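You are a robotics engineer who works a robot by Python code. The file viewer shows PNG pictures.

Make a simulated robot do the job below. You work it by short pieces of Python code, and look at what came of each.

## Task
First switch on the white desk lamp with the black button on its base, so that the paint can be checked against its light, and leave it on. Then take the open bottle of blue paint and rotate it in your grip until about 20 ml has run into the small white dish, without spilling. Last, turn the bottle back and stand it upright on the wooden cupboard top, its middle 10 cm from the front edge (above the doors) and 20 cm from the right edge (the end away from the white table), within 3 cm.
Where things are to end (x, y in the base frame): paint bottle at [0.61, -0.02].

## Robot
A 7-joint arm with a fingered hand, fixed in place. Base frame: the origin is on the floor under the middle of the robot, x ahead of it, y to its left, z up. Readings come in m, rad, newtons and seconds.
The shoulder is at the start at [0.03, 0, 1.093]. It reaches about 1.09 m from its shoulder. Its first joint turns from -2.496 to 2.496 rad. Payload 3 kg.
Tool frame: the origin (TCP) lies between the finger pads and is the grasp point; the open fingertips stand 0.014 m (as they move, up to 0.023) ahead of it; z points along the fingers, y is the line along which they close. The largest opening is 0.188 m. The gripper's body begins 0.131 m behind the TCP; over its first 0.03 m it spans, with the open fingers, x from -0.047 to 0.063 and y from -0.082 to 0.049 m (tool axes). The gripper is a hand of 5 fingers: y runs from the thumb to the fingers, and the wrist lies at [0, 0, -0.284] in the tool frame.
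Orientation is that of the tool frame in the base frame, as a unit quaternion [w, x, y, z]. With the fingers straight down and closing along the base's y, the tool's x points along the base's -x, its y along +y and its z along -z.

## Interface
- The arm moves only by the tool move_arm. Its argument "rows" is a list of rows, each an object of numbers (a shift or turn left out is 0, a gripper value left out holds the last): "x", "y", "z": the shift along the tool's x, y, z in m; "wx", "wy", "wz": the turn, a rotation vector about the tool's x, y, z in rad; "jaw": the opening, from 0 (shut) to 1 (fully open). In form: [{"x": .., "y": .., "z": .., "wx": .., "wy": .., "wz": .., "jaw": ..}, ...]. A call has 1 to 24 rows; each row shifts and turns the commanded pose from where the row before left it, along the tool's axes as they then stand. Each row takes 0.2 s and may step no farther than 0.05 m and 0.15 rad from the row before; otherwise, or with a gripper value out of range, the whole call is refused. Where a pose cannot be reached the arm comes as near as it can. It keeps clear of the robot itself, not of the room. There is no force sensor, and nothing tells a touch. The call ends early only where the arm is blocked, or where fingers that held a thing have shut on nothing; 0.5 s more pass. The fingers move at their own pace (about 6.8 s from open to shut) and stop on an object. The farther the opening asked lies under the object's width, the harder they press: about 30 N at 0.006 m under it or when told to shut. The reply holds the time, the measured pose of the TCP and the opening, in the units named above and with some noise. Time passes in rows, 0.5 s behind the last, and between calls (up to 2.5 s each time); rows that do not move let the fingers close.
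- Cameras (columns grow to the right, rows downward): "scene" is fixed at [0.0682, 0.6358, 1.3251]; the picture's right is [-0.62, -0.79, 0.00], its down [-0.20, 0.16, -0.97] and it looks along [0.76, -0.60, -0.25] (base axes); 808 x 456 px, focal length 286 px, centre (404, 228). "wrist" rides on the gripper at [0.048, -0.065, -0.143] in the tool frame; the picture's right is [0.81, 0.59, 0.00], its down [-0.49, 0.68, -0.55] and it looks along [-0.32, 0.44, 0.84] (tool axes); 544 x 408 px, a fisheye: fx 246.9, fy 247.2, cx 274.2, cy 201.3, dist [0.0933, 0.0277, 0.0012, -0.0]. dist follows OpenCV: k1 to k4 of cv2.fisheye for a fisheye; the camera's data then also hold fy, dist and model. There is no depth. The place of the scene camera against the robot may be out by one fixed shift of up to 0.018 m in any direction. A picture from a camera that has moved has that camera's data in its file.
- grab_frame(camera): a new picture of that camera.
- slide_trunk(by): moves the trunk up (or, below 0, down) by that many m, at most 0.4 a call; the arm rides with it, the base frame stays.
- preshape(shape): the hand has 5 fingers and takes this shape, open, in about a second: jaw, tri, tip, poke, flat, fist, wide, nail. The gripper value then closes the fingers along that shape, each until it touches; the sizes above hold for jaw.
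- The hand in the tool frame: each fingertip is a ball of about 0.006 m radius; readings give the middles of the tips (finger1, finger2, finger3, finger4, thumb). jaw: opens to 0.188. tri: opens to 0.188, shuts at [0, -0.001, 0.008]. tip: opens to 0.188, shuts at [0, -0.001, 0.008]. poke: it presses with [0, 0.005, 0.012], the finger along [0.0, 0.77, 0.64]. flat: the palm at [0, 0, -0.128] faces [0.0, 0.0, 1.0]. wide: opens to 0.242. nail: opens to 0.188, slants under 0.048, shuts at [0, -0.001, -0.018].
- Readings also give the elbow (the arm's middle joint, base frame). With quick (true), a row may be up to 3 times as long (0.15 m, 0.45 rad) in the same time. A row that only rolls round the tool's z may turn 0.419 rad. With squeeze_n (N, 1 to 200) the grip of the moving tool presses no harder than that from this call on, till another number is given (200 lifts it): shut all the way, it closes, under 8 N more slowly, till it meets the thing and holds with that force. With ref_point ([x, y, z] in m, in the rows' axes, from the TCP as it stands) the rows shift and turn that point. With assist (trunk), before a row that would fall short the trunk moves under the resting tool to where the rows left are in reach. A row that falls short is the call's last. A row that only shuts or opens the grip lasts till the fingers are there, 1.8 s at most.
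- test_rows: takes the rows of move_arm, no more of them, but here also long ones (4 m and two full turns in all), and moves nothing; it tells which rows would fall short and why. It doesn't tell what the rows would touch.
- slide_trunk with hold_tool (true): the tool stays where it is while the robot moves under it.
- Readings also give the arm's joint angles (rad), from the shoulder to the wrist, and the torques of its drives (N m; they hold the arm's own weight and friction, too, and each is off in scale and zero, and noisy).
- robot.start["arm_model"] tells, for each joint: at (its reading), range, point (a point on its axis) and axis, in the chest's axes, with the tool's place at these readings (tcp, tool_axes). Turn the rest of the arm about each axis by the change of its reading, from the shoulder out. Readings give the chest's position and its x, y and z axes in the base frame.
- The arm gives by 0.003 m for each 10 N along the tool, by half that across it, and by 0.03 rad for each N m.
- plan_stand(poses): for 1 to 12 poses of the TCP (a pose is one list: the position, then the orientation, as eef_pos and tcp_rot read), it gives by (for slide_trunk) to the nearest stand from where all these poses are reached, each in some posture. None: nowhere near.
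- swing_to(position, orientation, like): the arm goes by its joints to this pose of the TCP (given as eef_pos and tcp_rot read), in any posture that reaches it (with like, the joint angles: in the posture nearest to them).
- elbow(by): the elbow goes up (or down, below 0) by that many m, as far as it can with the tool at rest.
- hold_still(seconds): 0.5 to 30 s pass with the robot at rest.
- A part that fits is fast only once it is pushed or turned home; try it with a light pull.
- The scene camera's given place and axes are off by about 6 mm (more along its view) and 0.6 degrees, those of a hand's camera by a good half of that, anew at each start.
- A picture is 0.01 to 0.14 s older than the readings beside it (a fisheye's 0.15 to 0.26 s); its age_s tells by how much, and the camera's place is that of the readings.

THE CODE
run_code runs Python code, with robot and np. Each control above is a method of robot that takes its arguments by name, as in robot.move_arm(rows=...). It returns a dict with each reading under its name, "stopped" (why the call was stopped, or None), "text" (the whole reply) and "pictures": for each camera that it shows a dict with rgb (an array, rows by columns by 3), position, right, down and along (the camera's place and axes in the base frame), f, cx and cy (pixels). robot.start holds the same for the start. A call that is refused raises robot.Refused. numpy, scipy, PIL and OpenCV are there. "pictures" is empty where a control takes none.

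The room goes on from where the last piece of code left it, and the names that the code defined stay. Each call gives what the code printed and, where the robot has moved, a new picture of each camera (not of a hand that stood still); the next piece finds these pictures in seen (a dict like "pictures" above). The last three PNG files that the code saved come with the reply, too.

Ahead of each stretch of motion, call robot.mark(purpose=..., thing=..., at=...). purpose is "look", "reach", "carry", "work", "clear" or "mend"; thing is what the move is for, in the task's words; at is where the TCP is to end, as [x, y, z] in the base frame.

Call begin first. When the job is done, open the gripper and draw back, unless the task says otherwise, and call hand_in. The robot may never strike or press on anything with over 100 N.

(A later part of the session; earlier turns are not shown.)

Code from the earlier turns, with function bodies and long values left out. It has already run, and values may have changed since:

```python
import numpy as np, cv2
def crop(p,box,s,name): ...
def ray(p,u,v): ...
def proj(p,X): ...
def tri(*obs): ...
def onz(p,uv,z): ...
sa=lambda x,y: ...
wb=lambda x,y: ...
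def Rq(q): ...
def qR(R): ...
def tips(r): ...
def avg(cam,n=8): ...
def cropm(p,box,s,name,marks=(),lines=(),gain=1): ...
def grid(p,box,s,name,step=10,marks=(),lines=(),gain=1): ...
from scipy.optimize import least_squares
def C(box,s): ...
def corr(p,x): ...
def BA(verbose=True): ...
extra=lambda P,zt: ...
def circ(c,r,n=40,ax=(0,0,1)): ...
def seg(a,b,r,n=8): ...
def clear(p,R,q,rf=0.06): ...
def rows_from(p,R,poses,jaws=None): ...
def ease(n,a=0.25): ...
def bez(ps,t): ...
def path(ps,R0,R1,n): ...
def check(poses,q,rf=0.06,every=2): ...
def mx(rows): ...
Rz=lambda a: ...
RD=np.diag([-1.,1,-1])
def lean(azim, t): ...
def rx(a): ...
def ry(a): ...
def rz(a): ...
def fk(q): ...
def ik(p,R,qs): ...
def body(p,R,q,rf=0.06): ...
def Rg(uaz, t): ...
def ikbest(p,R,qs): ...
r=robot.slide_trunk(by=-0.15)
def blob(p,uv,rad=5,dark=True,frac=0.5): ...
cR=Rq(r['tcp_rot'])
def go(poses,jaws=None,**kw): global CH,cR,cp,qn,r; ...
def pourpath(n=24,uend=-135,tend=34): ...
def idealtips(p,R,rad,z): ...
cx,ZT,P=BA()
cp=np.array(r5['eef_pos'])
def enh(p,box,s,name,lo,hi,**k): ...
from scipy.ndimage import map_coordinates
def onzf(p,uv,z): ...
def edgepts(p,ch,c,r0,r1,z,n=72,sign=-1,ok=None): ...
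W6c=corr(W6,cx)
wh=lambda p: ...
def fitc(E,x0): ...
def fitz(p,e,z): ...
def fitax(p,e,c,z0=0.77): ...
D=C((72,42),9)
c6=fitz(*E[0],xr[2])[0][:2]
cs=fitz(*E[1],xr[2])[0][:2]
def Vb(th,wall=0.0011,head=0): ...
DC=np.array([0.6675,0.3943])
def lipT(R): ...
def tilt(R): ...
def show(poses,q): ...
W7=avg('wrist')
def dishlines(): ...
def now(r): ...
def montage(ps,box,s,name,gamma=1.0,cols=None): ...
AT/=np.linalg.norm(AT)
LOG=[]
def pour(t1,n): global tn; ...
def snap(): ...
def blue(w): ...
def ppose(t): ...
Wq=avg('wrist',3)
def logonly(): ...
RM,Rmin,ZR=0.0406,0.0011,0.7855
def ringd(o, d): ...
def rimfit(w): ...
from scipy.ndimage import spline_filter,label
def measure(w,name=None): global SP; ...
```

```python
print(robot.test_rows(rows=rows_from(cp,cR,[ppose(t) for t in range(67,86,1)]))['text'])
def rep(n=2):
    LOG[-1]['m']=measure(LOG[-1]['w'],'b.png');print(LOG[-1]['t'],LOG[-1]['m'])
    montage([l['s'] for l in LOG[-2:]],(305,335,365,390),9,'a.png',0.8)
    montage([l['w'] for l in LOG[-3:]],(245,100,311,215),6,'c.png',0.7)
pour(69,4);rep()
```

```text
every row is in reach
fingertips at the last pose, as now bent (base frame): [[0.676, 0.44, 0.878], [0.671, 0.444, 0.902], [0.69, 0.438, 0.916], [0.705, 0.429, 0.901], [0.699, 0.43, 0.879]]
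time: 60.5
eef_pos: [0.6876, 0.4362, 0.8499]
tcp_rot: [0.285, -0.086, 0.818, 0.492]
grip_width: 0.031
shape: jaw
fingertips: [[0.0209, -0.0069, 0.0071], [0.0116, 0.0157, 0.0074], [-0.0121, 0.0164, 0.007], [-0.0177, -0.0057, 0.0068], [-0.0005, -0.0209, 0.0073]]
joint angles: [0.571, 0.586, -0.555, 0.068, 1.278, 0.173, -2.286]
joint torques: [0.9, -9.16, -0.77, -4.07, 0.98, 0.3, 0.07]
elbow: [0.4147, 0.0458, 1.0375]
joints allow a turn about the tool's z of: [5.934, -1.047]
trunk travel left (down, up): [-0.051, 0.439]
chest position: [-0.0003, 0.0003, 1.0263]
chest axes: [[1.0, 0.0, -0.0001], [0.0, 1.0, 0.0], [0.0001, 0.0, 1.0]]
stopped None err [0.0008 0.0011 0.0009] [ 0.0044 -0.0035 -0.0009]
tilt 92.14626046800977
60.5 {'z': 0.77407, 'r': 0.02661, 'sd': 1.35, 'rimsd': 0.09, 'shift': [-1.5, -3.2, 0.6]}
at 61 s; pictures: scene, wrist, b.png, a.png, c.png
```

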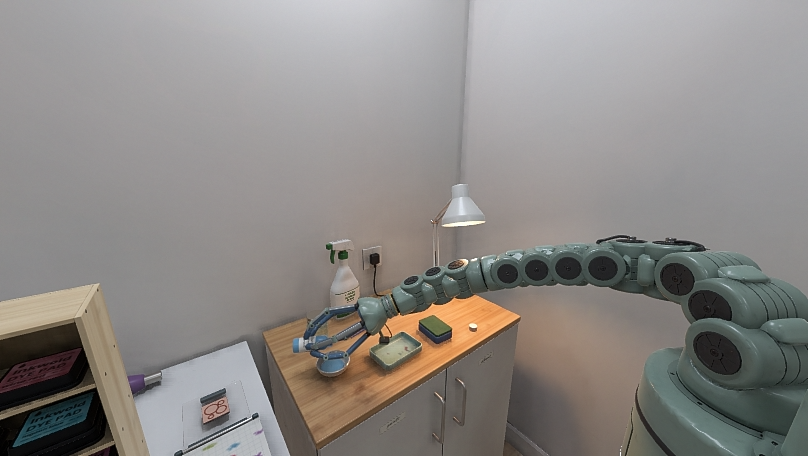

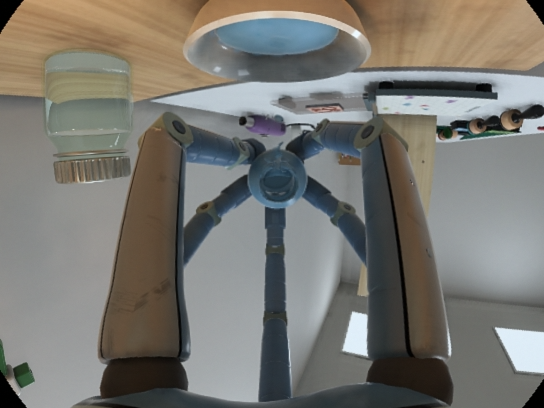

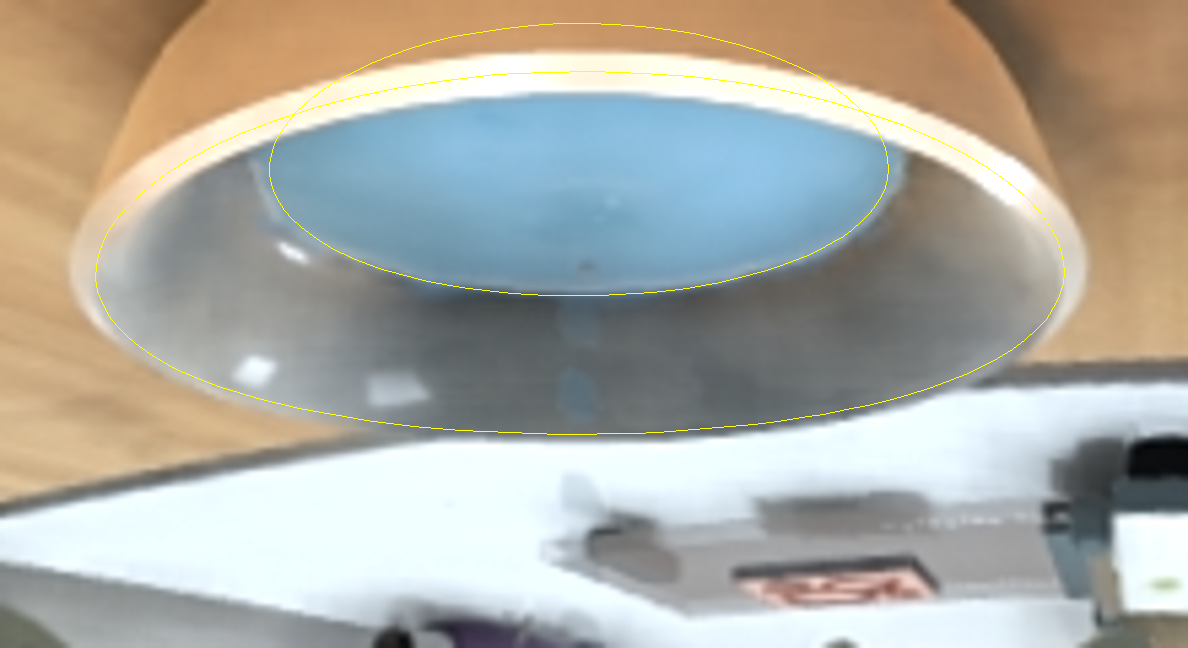

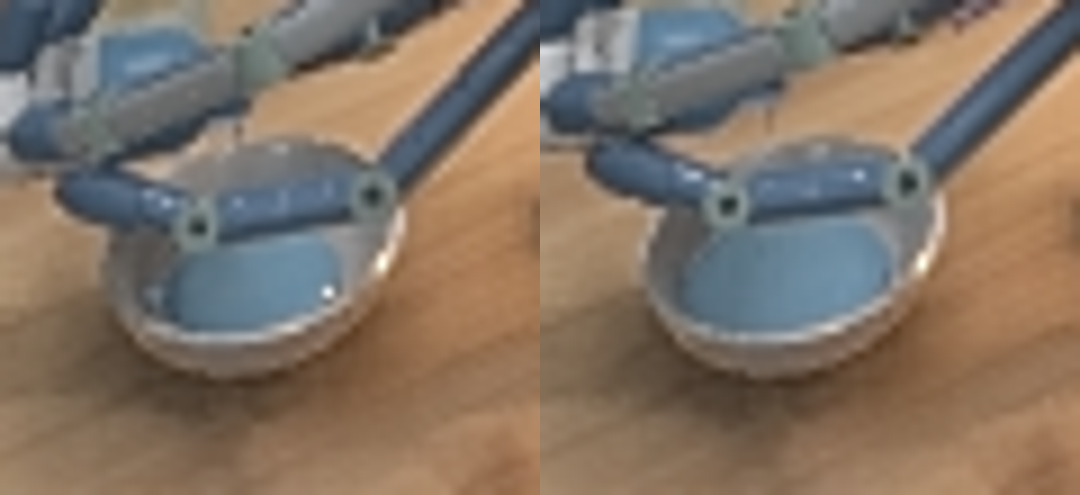

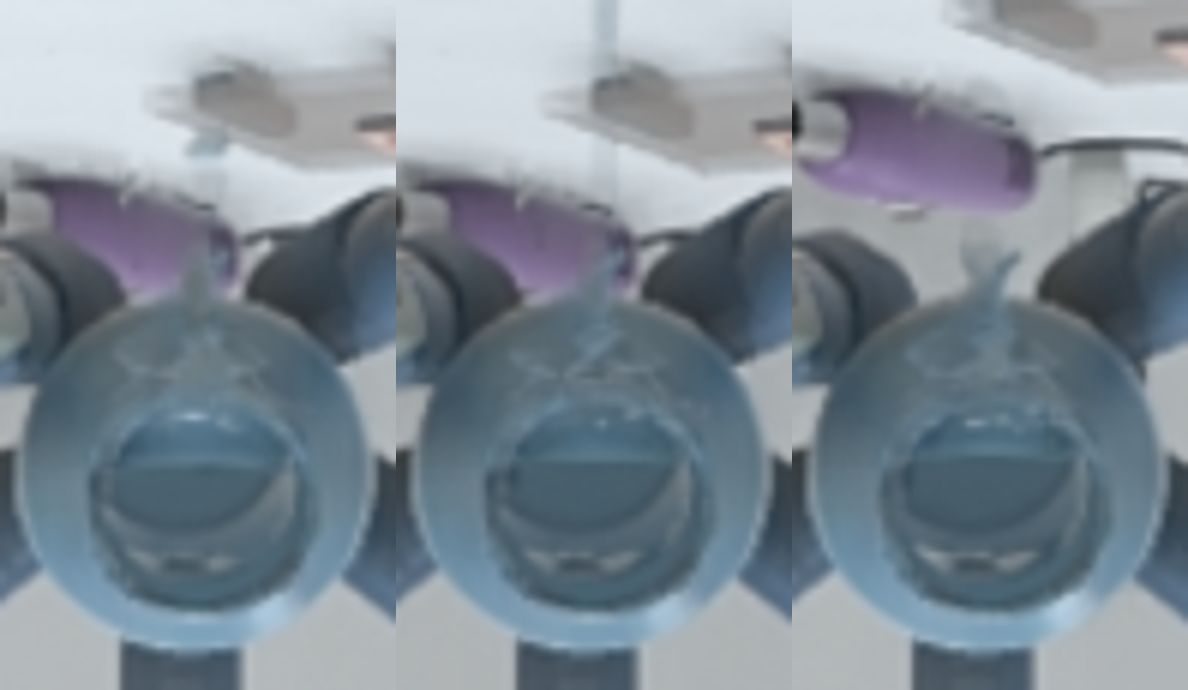

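```python
logonly()
try:
    rep()
    enh(LOG[-1]['w'],(180,0,380,90),6,'b.png',50,200)
    enh(LOG[-1]['s'],(310,342,356,384),22,'a.png',30,190)
    # floor height from first puddle
    l=[x for x in LOG if abs(x['t']-49.5)<0.1][0]
    SP=[spline_filter(l['w']['rgb'][...,c]) for c in range(3)];pc,_,sd=rimfit(l['w']);Zq=C((170,0),5)
    sc=corr(l['s'],cx);sc['position']=sc['position']+np.r_[DC-cs,0];Zr=C((290,310),9)
    print('puddle',tri((pc,Zq(531,291)),(sc,Zr(345,521))),sd)
    for z in (0.765,0.7667,0.768,0.770): print(z,'near',onz(pc,Zq(531,255),z),'L/R',onz(pc,Zq(446,291),z),onz(pc,Zq(616,291),z),'scene',onz(sc,Zr(345,521),z))
    for z in (0.771,0.7725,0.774): print(z,'highlight edge r',np.hypot(*(onzf(W6c,D(335,470),z)[:2]-c6)))
except Exception as e: print('err',e)
```

```text
63.0 {'z': 0.77305, 'r': 0.029, 'sd': 2.14, 'rimsd': 0.07, 'shift': [-1.6, -3.3, 0.1]}
puddle (array([0.6731, 0.4059, 0.7666]), [0.0005, 0.0005]) 0.09662014269976786
0.765 near [0.6707 0.4011 0.765 ] L/R [0.6819 0.4043 0.765 ] [0.6655 0.4118 0.765 ] scene [0.6757 0.4052 0.765 ]
0.7667 near [0.6695 0.3982 0.7667] L/R [0.6804 0.4014 0.7667] [0.6644 0.4087 0.7667] scene [0.6738 0.4059 0.7667]
0.768 near [0.6685 0.3961 0.768 ] L/R [0.6792 0.3992 0.768 ] [0.6636 0.4063 0.768 ] scene [0.6723 0.4064 0.768 ]
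0.77 near [0.6671 0.3927 0.77  ] L/R [0.6774 0.3957 0.77  ] [0.6623 0.4026 0.77  ] scene [0.6701 0.4073 0.77  ]
0.771 highlight edge r 0.03027181900806452
0.7725 highlight edge r 0.029032180790304705
0.774 highlight edge r 0.027792634072248475
at 63 s; pictures: c.png, b.png, a.png
```

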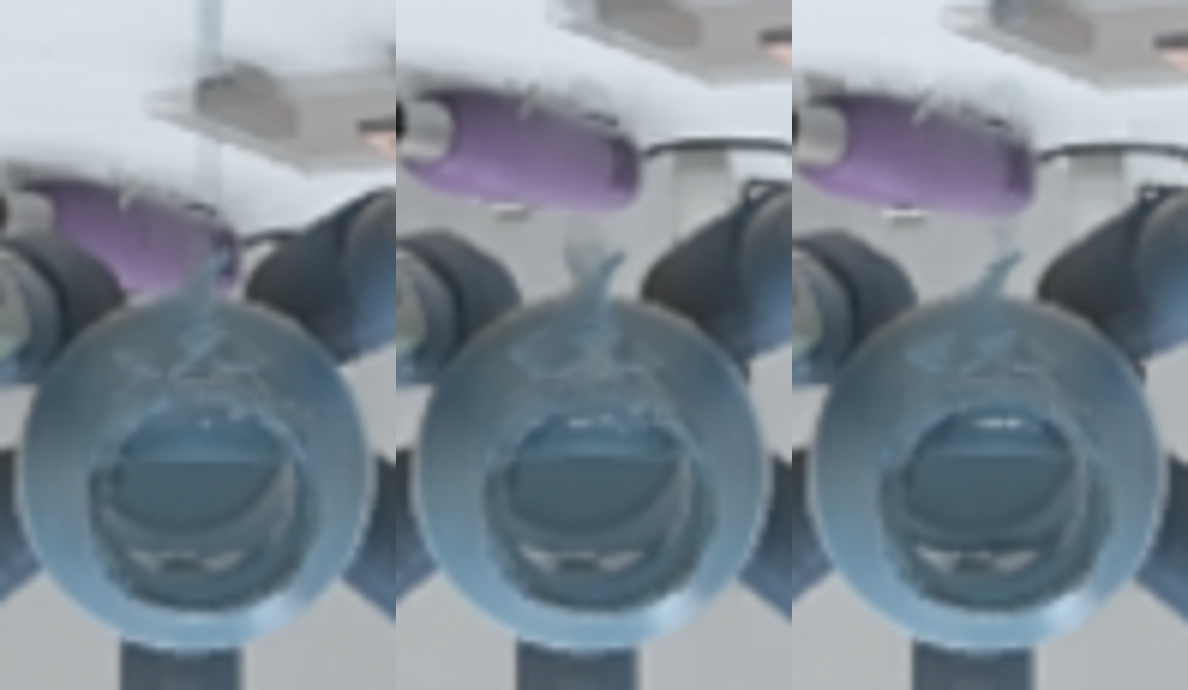

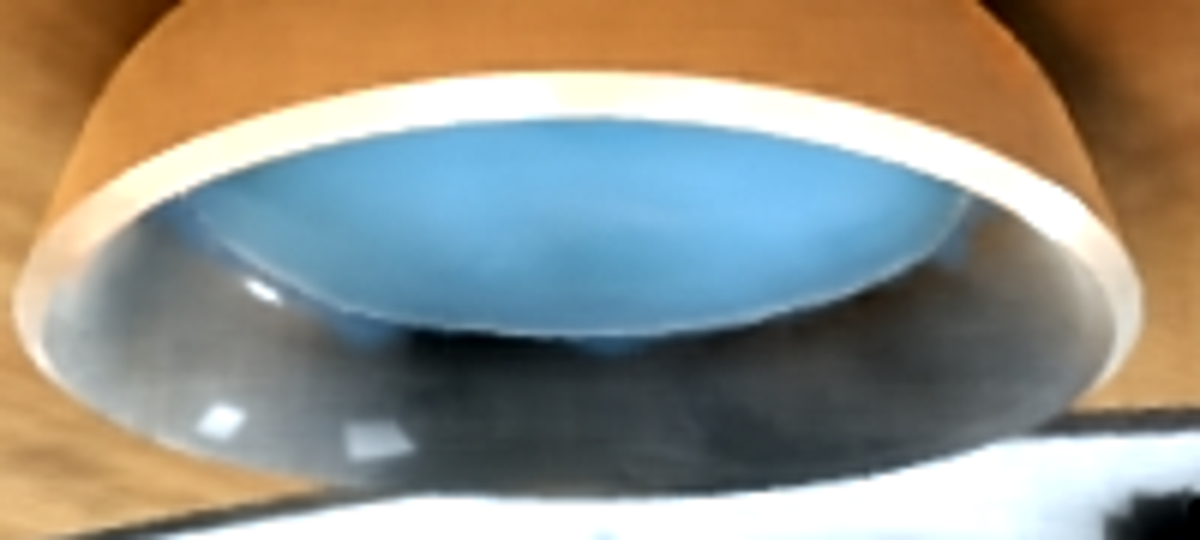

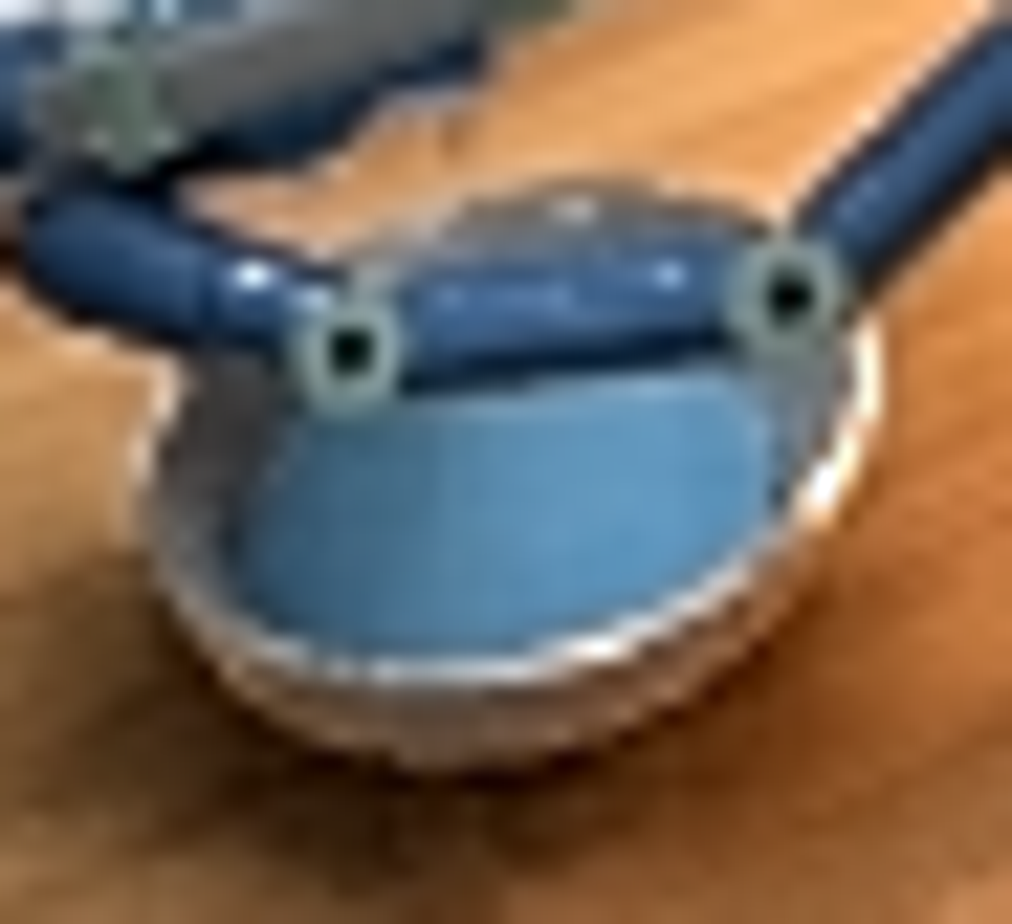

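```python
def ppose(t):
    az=np.interp(t,[29,46],[-146,-114]);u=np.interp(t,[29,40],[-100,-114])
    R=lean(az,t)@Rz(u+126)@RD;th=tilt(R)
    z=np.interp(th,[44,48,63,73,80,99],[0.856,0.851,0.835,0.827,0.8228,0.8228]);off=0.0
    h=R@AT;h[2]=0;h/=np.linalg.norm(h)
    p=np.r_[DC,z]+off*h-lipT(R)
    cz=(p+R@[0.05,-0.068,-0.15])[2];p[2]+=max(0,np.interp(t,[69,73],[0.824,0.817])-cz)
    return p,R
DP=np.array([(0.7663,0.017),(0.7714,0.030),(0.7732,0.0325),(0.778,0.036),(0.7855,0.0395)])
def Vd(z,rmax=1):
    zs=np.linspace(DP[0,0],z,200);return float((np.pi*np.minimum(rmax,np.interp(zs,DP[:,0],DP[:,1]))**2).mean()*(z-DP[0,0])*1e6)
def measure2(w,name=None,z0=0.773,r0=0.030):
    global SP
    SP=[spline_filter(w['rgb'][...,c]) for c in range(3)]
    p,E,sd=rimfit(w);z,rr=z0,r0;ca=np.arctan2(*(p['position'][:2]-DC)[::-1])
    for win in (7,3,2):
        U=[]
        for a in ca+np.radians(np.arange(70,291,4)):
            e=np.array([np.cos(a),np.sin(a)]);u0=proj(p,np.r_[DC+rr*e,z]);tg=proj(p,np.r_[DC+rr*e+0.001*np.array([-e[1],e[0]]),z])-u0;n2=np.array([tg[1],-tg[0]]);n2/=np.linalg.norm(n2)
            if n2@(u0-proj(p,np.r_[DC,z]))<0:n2=-n2
            s=np.arange(-win,win+.01,0.1);uv=u0+s[:,None]*n2
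            g=-np.gradient(map_coordinates(SP[2]+SP[1],[uv[:,1],uv[:,0]],order=3,prefilter=False));i=g.argmax()
            if 1<i<len(s)-2 and ringd(*ray(p,*uv[i]))<-0.002:U.append(uv[i])
        (z,rr),s2=fitax(p,U,DC,z)
    if name: cropm(p,(170,0,390,110),5.4,name,marks=[onzf(p,u,z) for u in U[::3]],lines=[circ(np.r_[DC,ZR],RM,90)],gain=1.25)
    return dict(z=float(z),r=float(rr),sd=float(s2),V=round(Vd(z,rr),1),rimsd=round(float(sd),2),shift=((p['position']-corr(w,cx)['position'])*1e3).round(1).tolist())
logonly()
for l,g in zip(LOG[-5:],[(0.771,0.021),(0.7715,0.024),(0.773,0.028),(0.773,0.03),(0.7735,0.031)]):
    l['m']=measure2(l['w'],'a.png',*g);print(l['t'],l['m'])
if LOG[-1]['m']['V']<17:
    pour(71,3);m=LOG[-2]['m'];LOG[-1]['m']=measure2(LOG[-1]['w'],'b.png',m['z'],m['r']);print(LOG[-1]['m'])
    measure2(LOG[-2]['w'],'a.png',m['z'],m['r'])
enh(LOG[-1]['s'],(310,342,356,384),22,'c.png',30,190)
```

```text
53.8 {'z': 0.77215, 'r': 0.02084, 'sd': 0.35, 'V': 7.6, 'rimsd': 0.11, 'shift': [-1.5, -3.3, 0.5]}
56.3 {'z': 0.77206, 'r': 0.02357, 'sd': 0.51, 'V': 8.9, 'rimsd': 0.1, 'shift': [-1.4, -3.4, -0.2]}
60.5 {'z': 0.77324, 'r': 0.02839, 'sd': 0.39, 'V': 13.6, 'rimsd': 0.09, 'shift': [-1.5, -3.2, 0.6]}
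63.0 {'z': 0.77269, 'r': 0.03046, 'sd': 0.43, 'V': 12.8, 'rimsd': 0.07, 'shift': [-1.6, -3.3, 0.1]}
65.5 {'z': 0.77402, 'r': 0.03042, 'sd': 0.74, 'V': 16.7, 'rimsd': 0.09, 'shift': [-1.6, -3.1, -0.0]}
time: 69.3
eef_pos: [0.6877, 0.4354, 0.852]
tcp_rot: [0.29, -0.084, 0.809, 0.504]
grip_width: 0.031
shape: jaw
fingertips: [[0.0209, -0.0069, 0.0071], [0.0116, 0.0157, 0.0074], [-0.0121, 0.0164, 0.007], [-0.0177, -0.0057, 0.0068], [-0.0005, -0.0209, 0.0073]]
joint angles: [0.6, 0.604, -0.565, 0.061, 1.265, 0.175, -2.311]
joint torques: [1.64, -8.49, -1.38, -3.02, 0.97, 0.33, 0.08]
elbow: [0.4113, 0.0423, 1.0249]
joints allow a turn about the tool's z of: [5.934, -0.873]
trunk travel left (down, up): [-0.051, 0.439]
chest position: [-0.0003, 0.0004, 1.0263]
chest axes: [[1.0, 0.0, -0.0001], [0.0, 1.0, 0.0], [0.0001, 0.0, 1.0]]
stopped None err [0.0011 0.0007 0.0005] [ 0.003   0.0015 -0.0007]
tilt 93.95632664212849
{'z': 0.77534, 'r': 0.03127, 'sd': 0.99, 'V': 21.0, 'rimsd': 0.07, 'shift': [-1.1, -3.1, -0.5]}
at 69 s; pictures: scene, wrist, b.png, a.png, c.png
```

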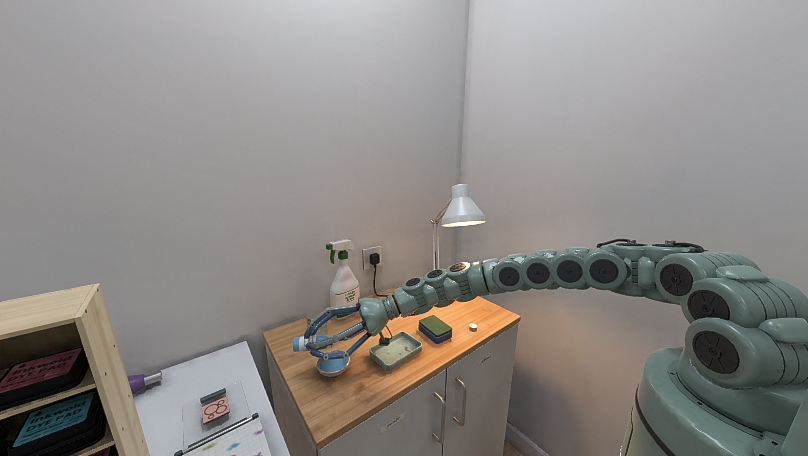

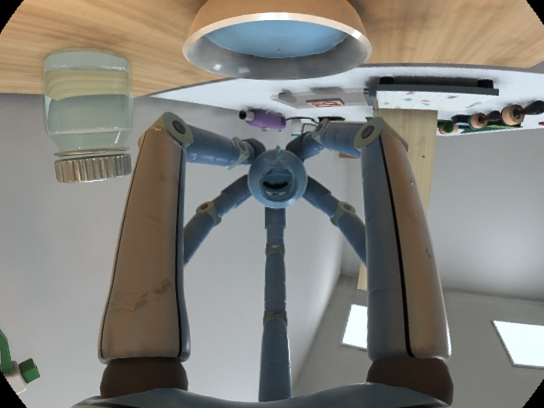

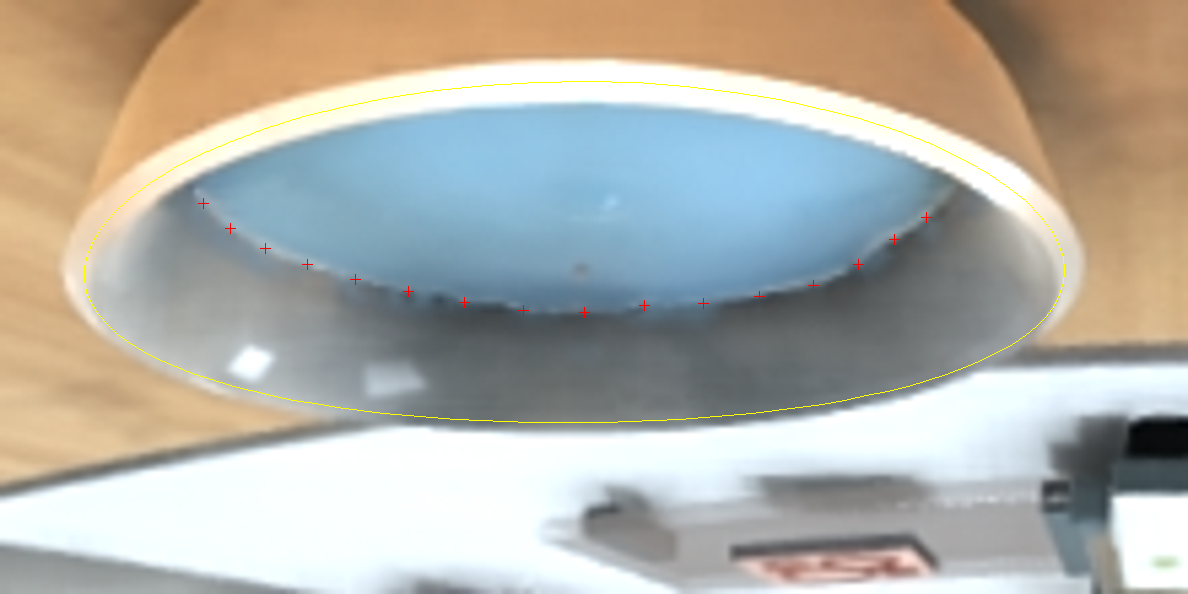

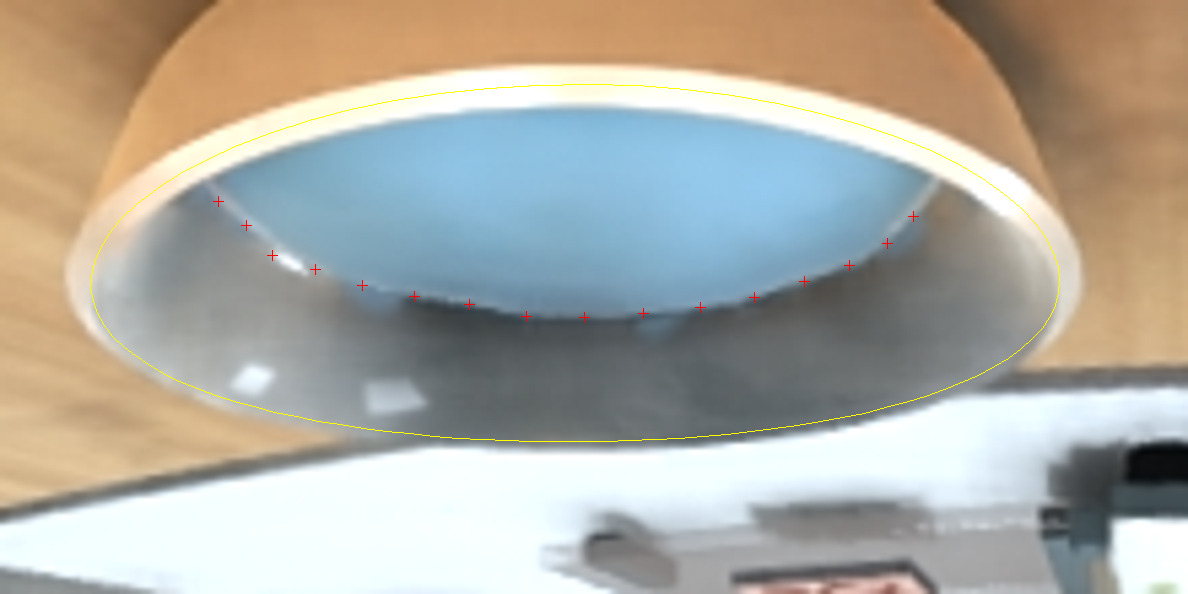

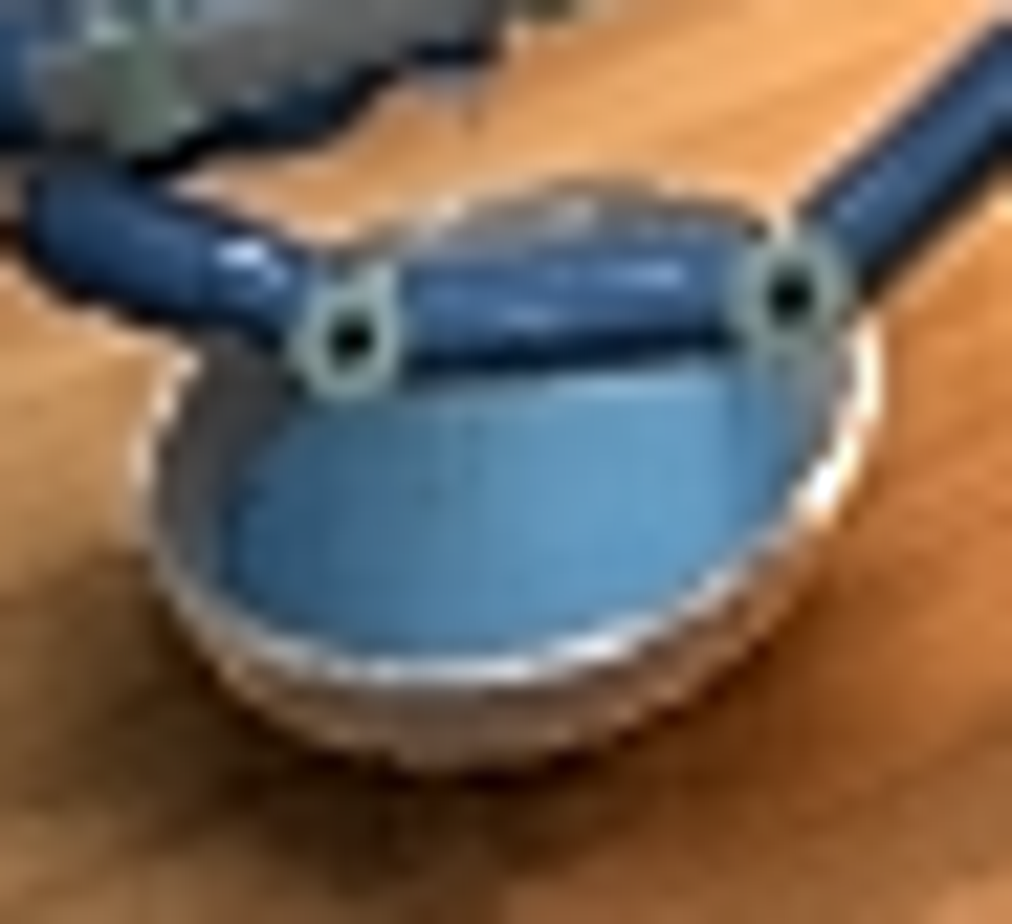

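```python
logonly()
robot.mark(purpose='work',thing='blue paint into the small white dish',at=ppose(57)[0].tolist())
pour(57,6)
for l,nm in zip(LOG[-2:],('a.png','b.png')):
    l['m']=measure2(l['w'],nm,0.7755,0.032);print(l['t'],l['m'])
l80=[x for x in LOG if abs(x['t']-45.8)<0.1][0]
montage([l80['w'],LOG[-2]['w'],LOG[-1]['w']],(245,120,311,215),6,'c.png',0.7)
```

```text
time: 73.8
eef_pos: [0.6894, 0.437, 0.8288]
tcp_rot: [0.238, -0.093, 0.874, 0.414]
grip_width: 0.031
shape: jaw
fingertips: [[0.0209, -0.0069, 0.0071], [0.0116, 0.0157, 0.0074], [-0.0121, 0.0164, 0.007], [-0.0177, -0.0057, 0.0068], [-0.0005, -0.0209, 0.0073]]
joint angles: [0.241, 0.487, -0.387, 0.138, 1.316, 0.194, -2.196]
joint torques: [2.04, -11.93, 2.35, -2.54, 0.91, -0.01, 0.13]
elbow: [0.4293, 0.0948, 1.0988]
joints allow a turn about the tool's z of: [5.585, -1.396]
trunk travel left (down, up): [-0.051, 0.439]
chest position: [-0.0012, -0.0002, 1.0283]
chest axes: [[1.0, 0.0, 0.0], [0.0, 1.0, -0.0001], [0.0, 0.0001, 1.0]]
stopped None err [0.0019 0.0003 0.0024] [0.0007 0.0002 0.0028]
tilt 79.86655483139118
71.8 {'z': 0.77445, 'r': 0.03459, 'sd': 0.4, 'V': 18.9, 'rimsd': 0.09, 'shift': [-1.2, -4.0, -0.1]}
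73.8 {'z': 0.77369, 'r': 0.03588, 'sd': 1.13, 'V': 16.2, 'rimsd': 0.11, 'shift': [-1.3, -4.4, 1.1]}
at 74 s; pictures: scene, wrist, a.png, b.png, c.png
```

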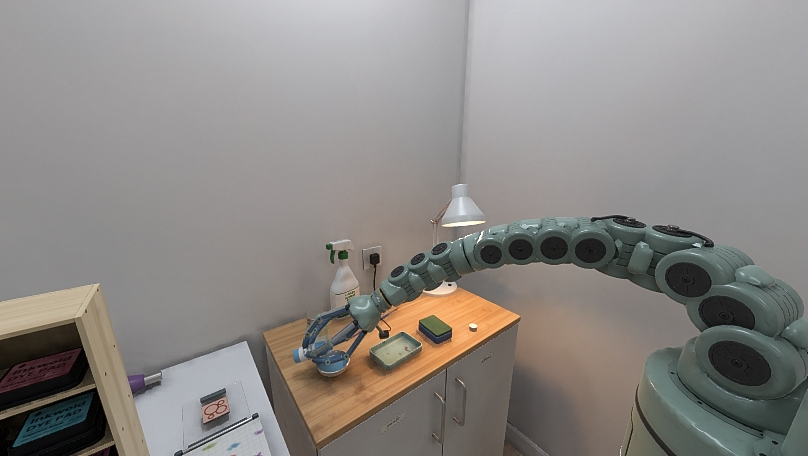

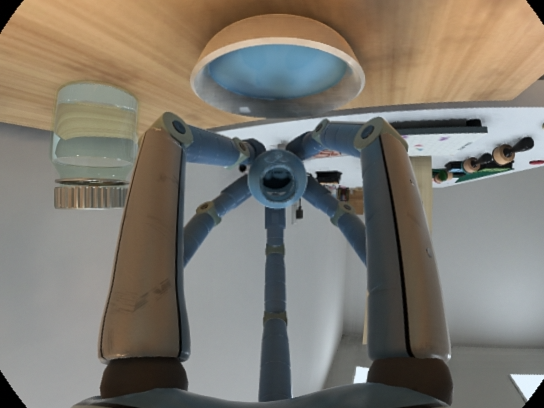

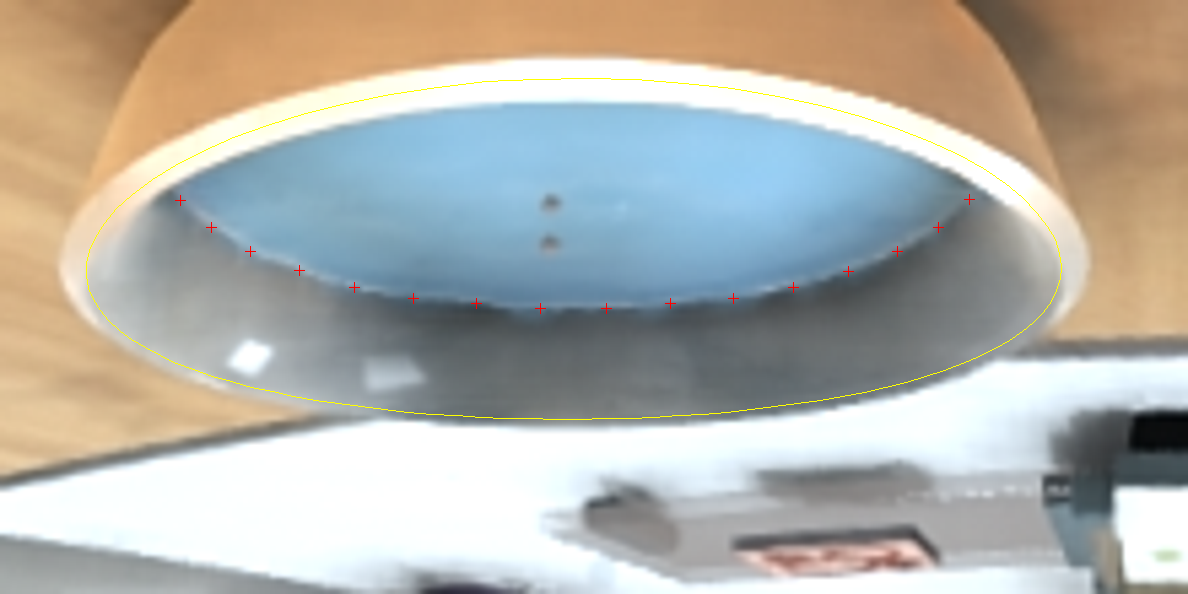

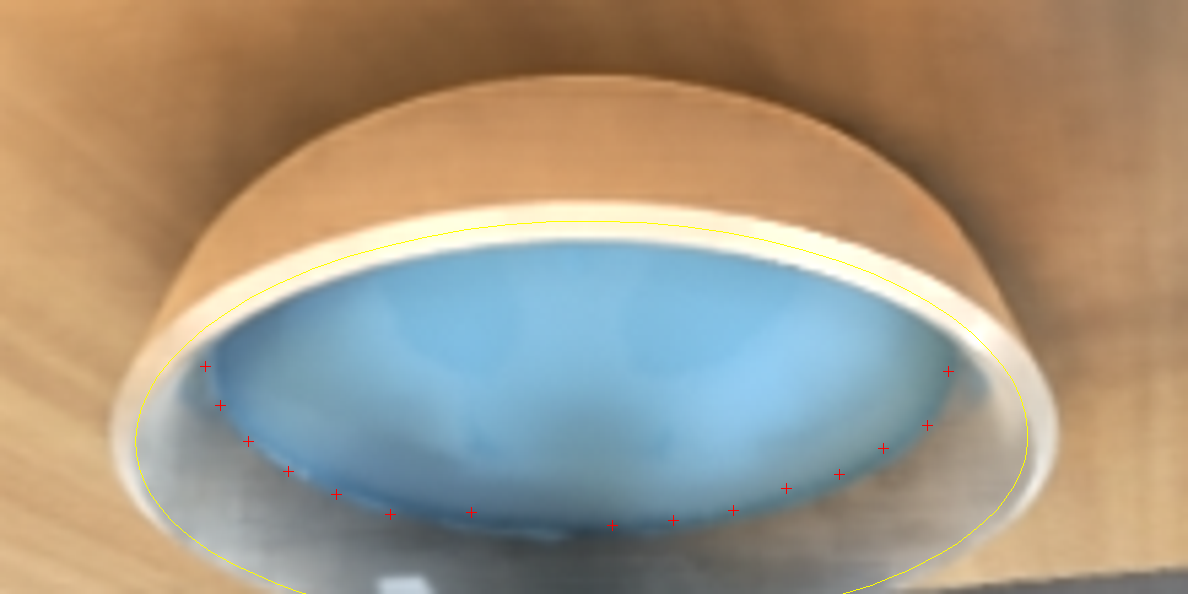

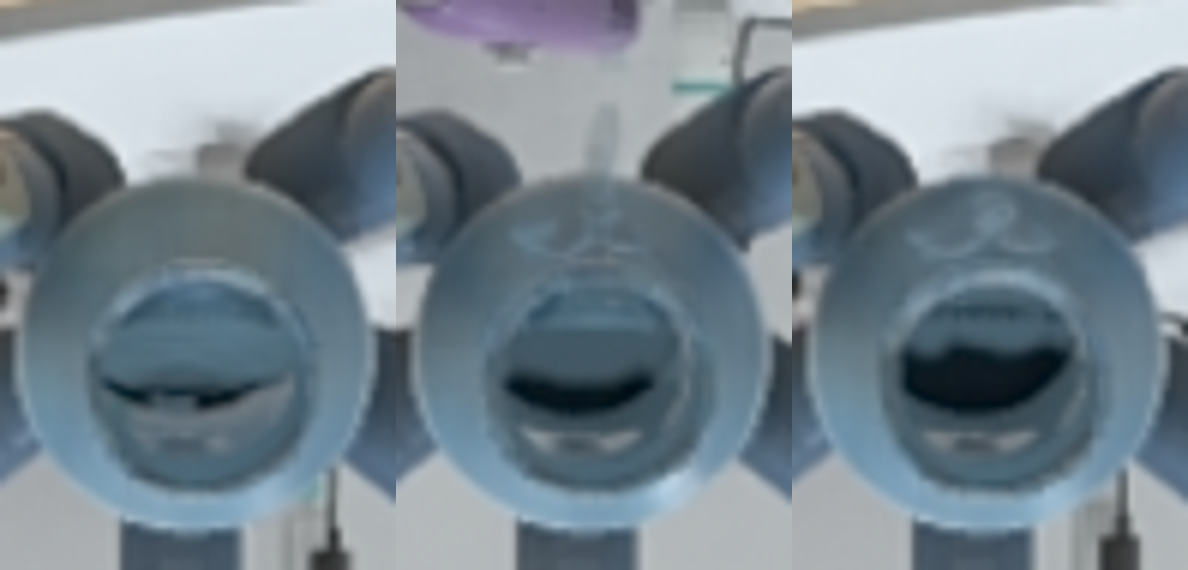

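```python
W9=avg('wrist',16);S9=avg('scene',16)
enh(W9,(180,5,380,125),6,'a.png',40,190)
montage([l80['w'],LOG[-1]['w'],W9],(250,150,306,210),7,'b.png',0.7)
enh(S9,(310,342,356,384),22,'c.png',30,190)
```

```text
at 75 s; pictures: a.png, b.png, c.png
```

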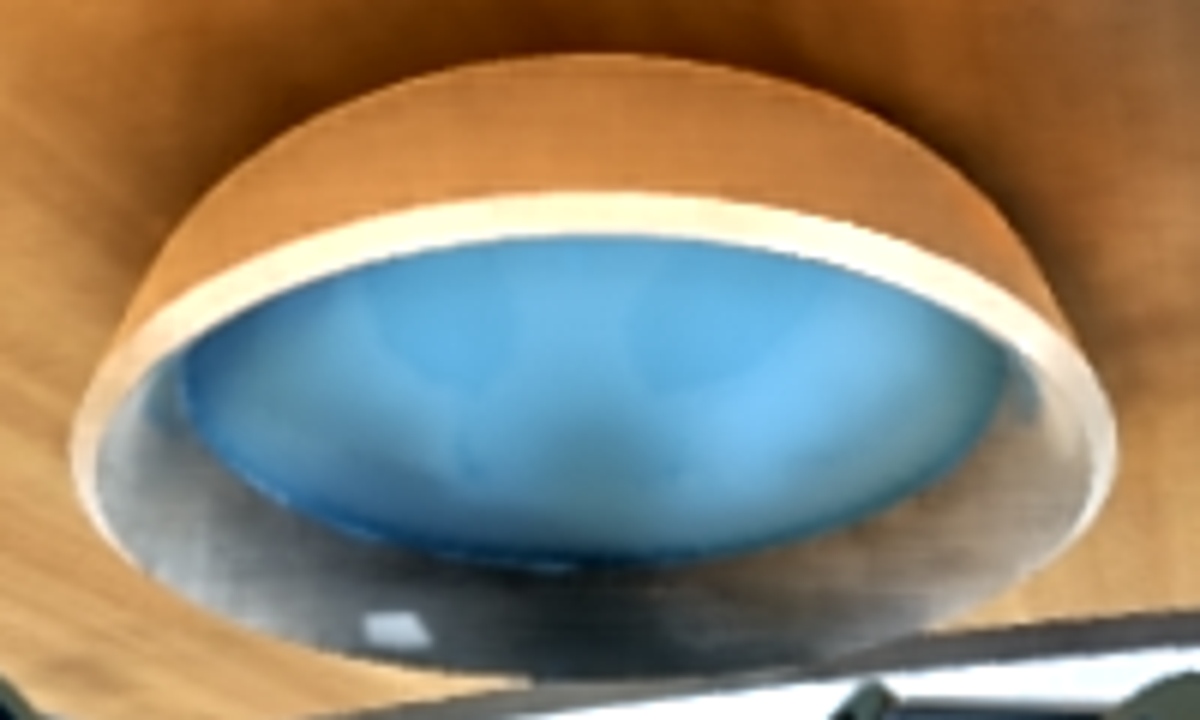

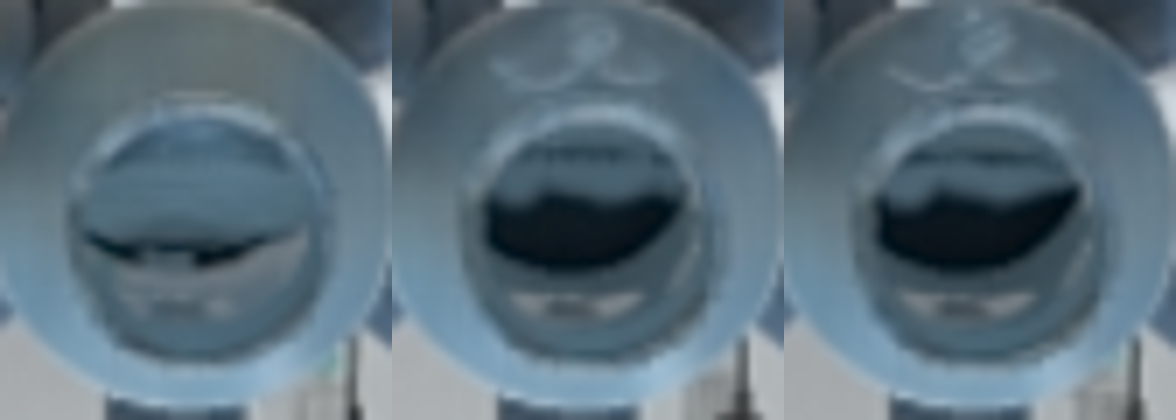

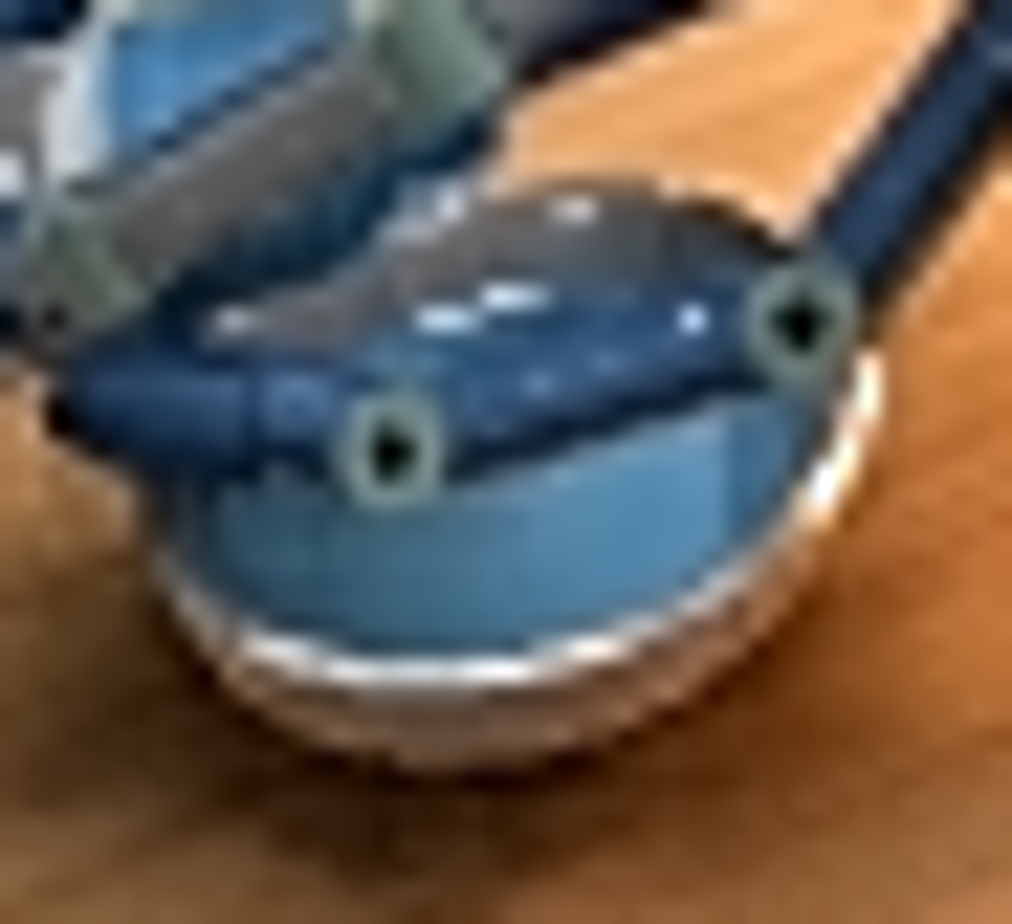

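```python
SP=[spline_filter(W9['rgb'][...,c]) for c in range(3)];p9,E9,sd=rimfit(W9);print(sd,p9['position'])
Z9=C((180,5),6)
U=[Z9(*u) for u in [(184,375),(190,412),(218,452),(280,500),(350,531),(430,553),(520,566),(600,570),(680,565),(770,548),(860,521),(930,481),(985,430),(1006,385)]]
print('pool',fitax(p9,U,DC,0.775))
O=[Z9(*u) for u in [(230,190),(300,137),(380,95),(470,66),(600,52),(720,61),(820,90),(900,128),(970,185)]]
print('outer knee',fitax(p9,O,DC,0.771))
O=[Z9(*u) for u in [(135,318),(160,272),(185,237),(1000,222),(1030,270),(1055,318)]]
# envelope of the outer wall: min radius on each silhouette ray per height
for z in (0.770,0.772,0.774,0.776,0.778,0.780,0.782): print(z,round(min(np.hypot(*(onzf(p9,u,z)[:2]-DC)) for u in O+[Z9(230,190),Z9(970,185),Z9(600,52),Z9(380,95)]),4))
# empty-dish views: floor circle
for i,(w,nm) in enumerate([(LOG[0]['w'],'a.png'),(LOG[1]['w'],'b.png')]):
    g=w['rgb'].mean(2);h=cv2.GaussianBlur(g,(0,0),1.0)-cv2.GaussianBlur(g,(0,0),5)
    SP=[spline_filter(w['rgb'][...,c]) for c in range(3)];pp_,_,sd=rimfit(w);print(sd,pp_['position']-corr(w,cx)['position'])
    q_=dict(pp_);q_['rgb']=np.dstack([128+h*28]*3);LOG[i]['pc']=pp_
    cropm(q_,(185,0,385,130),6,nm,marks=circ(np.r_[DC,0.7663],0.017,13))
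g=W7['rgb'].mean(2);h=cv2.GaussianBlur(g,(0,0),0.8)-cv2.GaussianBlur(g,(0,0),4)
q_=corr(W7,cx);q_['rgb']=np.dstack([128+h*28]*3);cropm(q_,(250,30,390,155),8,'c.png')
```

```text
0.15091900379791306 [0.62204599 0.28587959 0.84123702]
pool (array([0.77604, 0.03408]), np.float64(0.31))
outer knee (array([0.76876, 0.03488]), np.float64(0.42))
0.77 0.0351
0.772 0.0365
0.774 0.0376
0.776 0.0385
0.778 0.0391
0.78 0.0399
0.782 0.0409
0.16916244480827664 [ 0.00022736 -0.00139919 -0.00172078]
0.13625269855117061 [-0.00085536 -0.00268547 -0.00018978]
at 75 s; pictures: a.png, b.png, c.png
```

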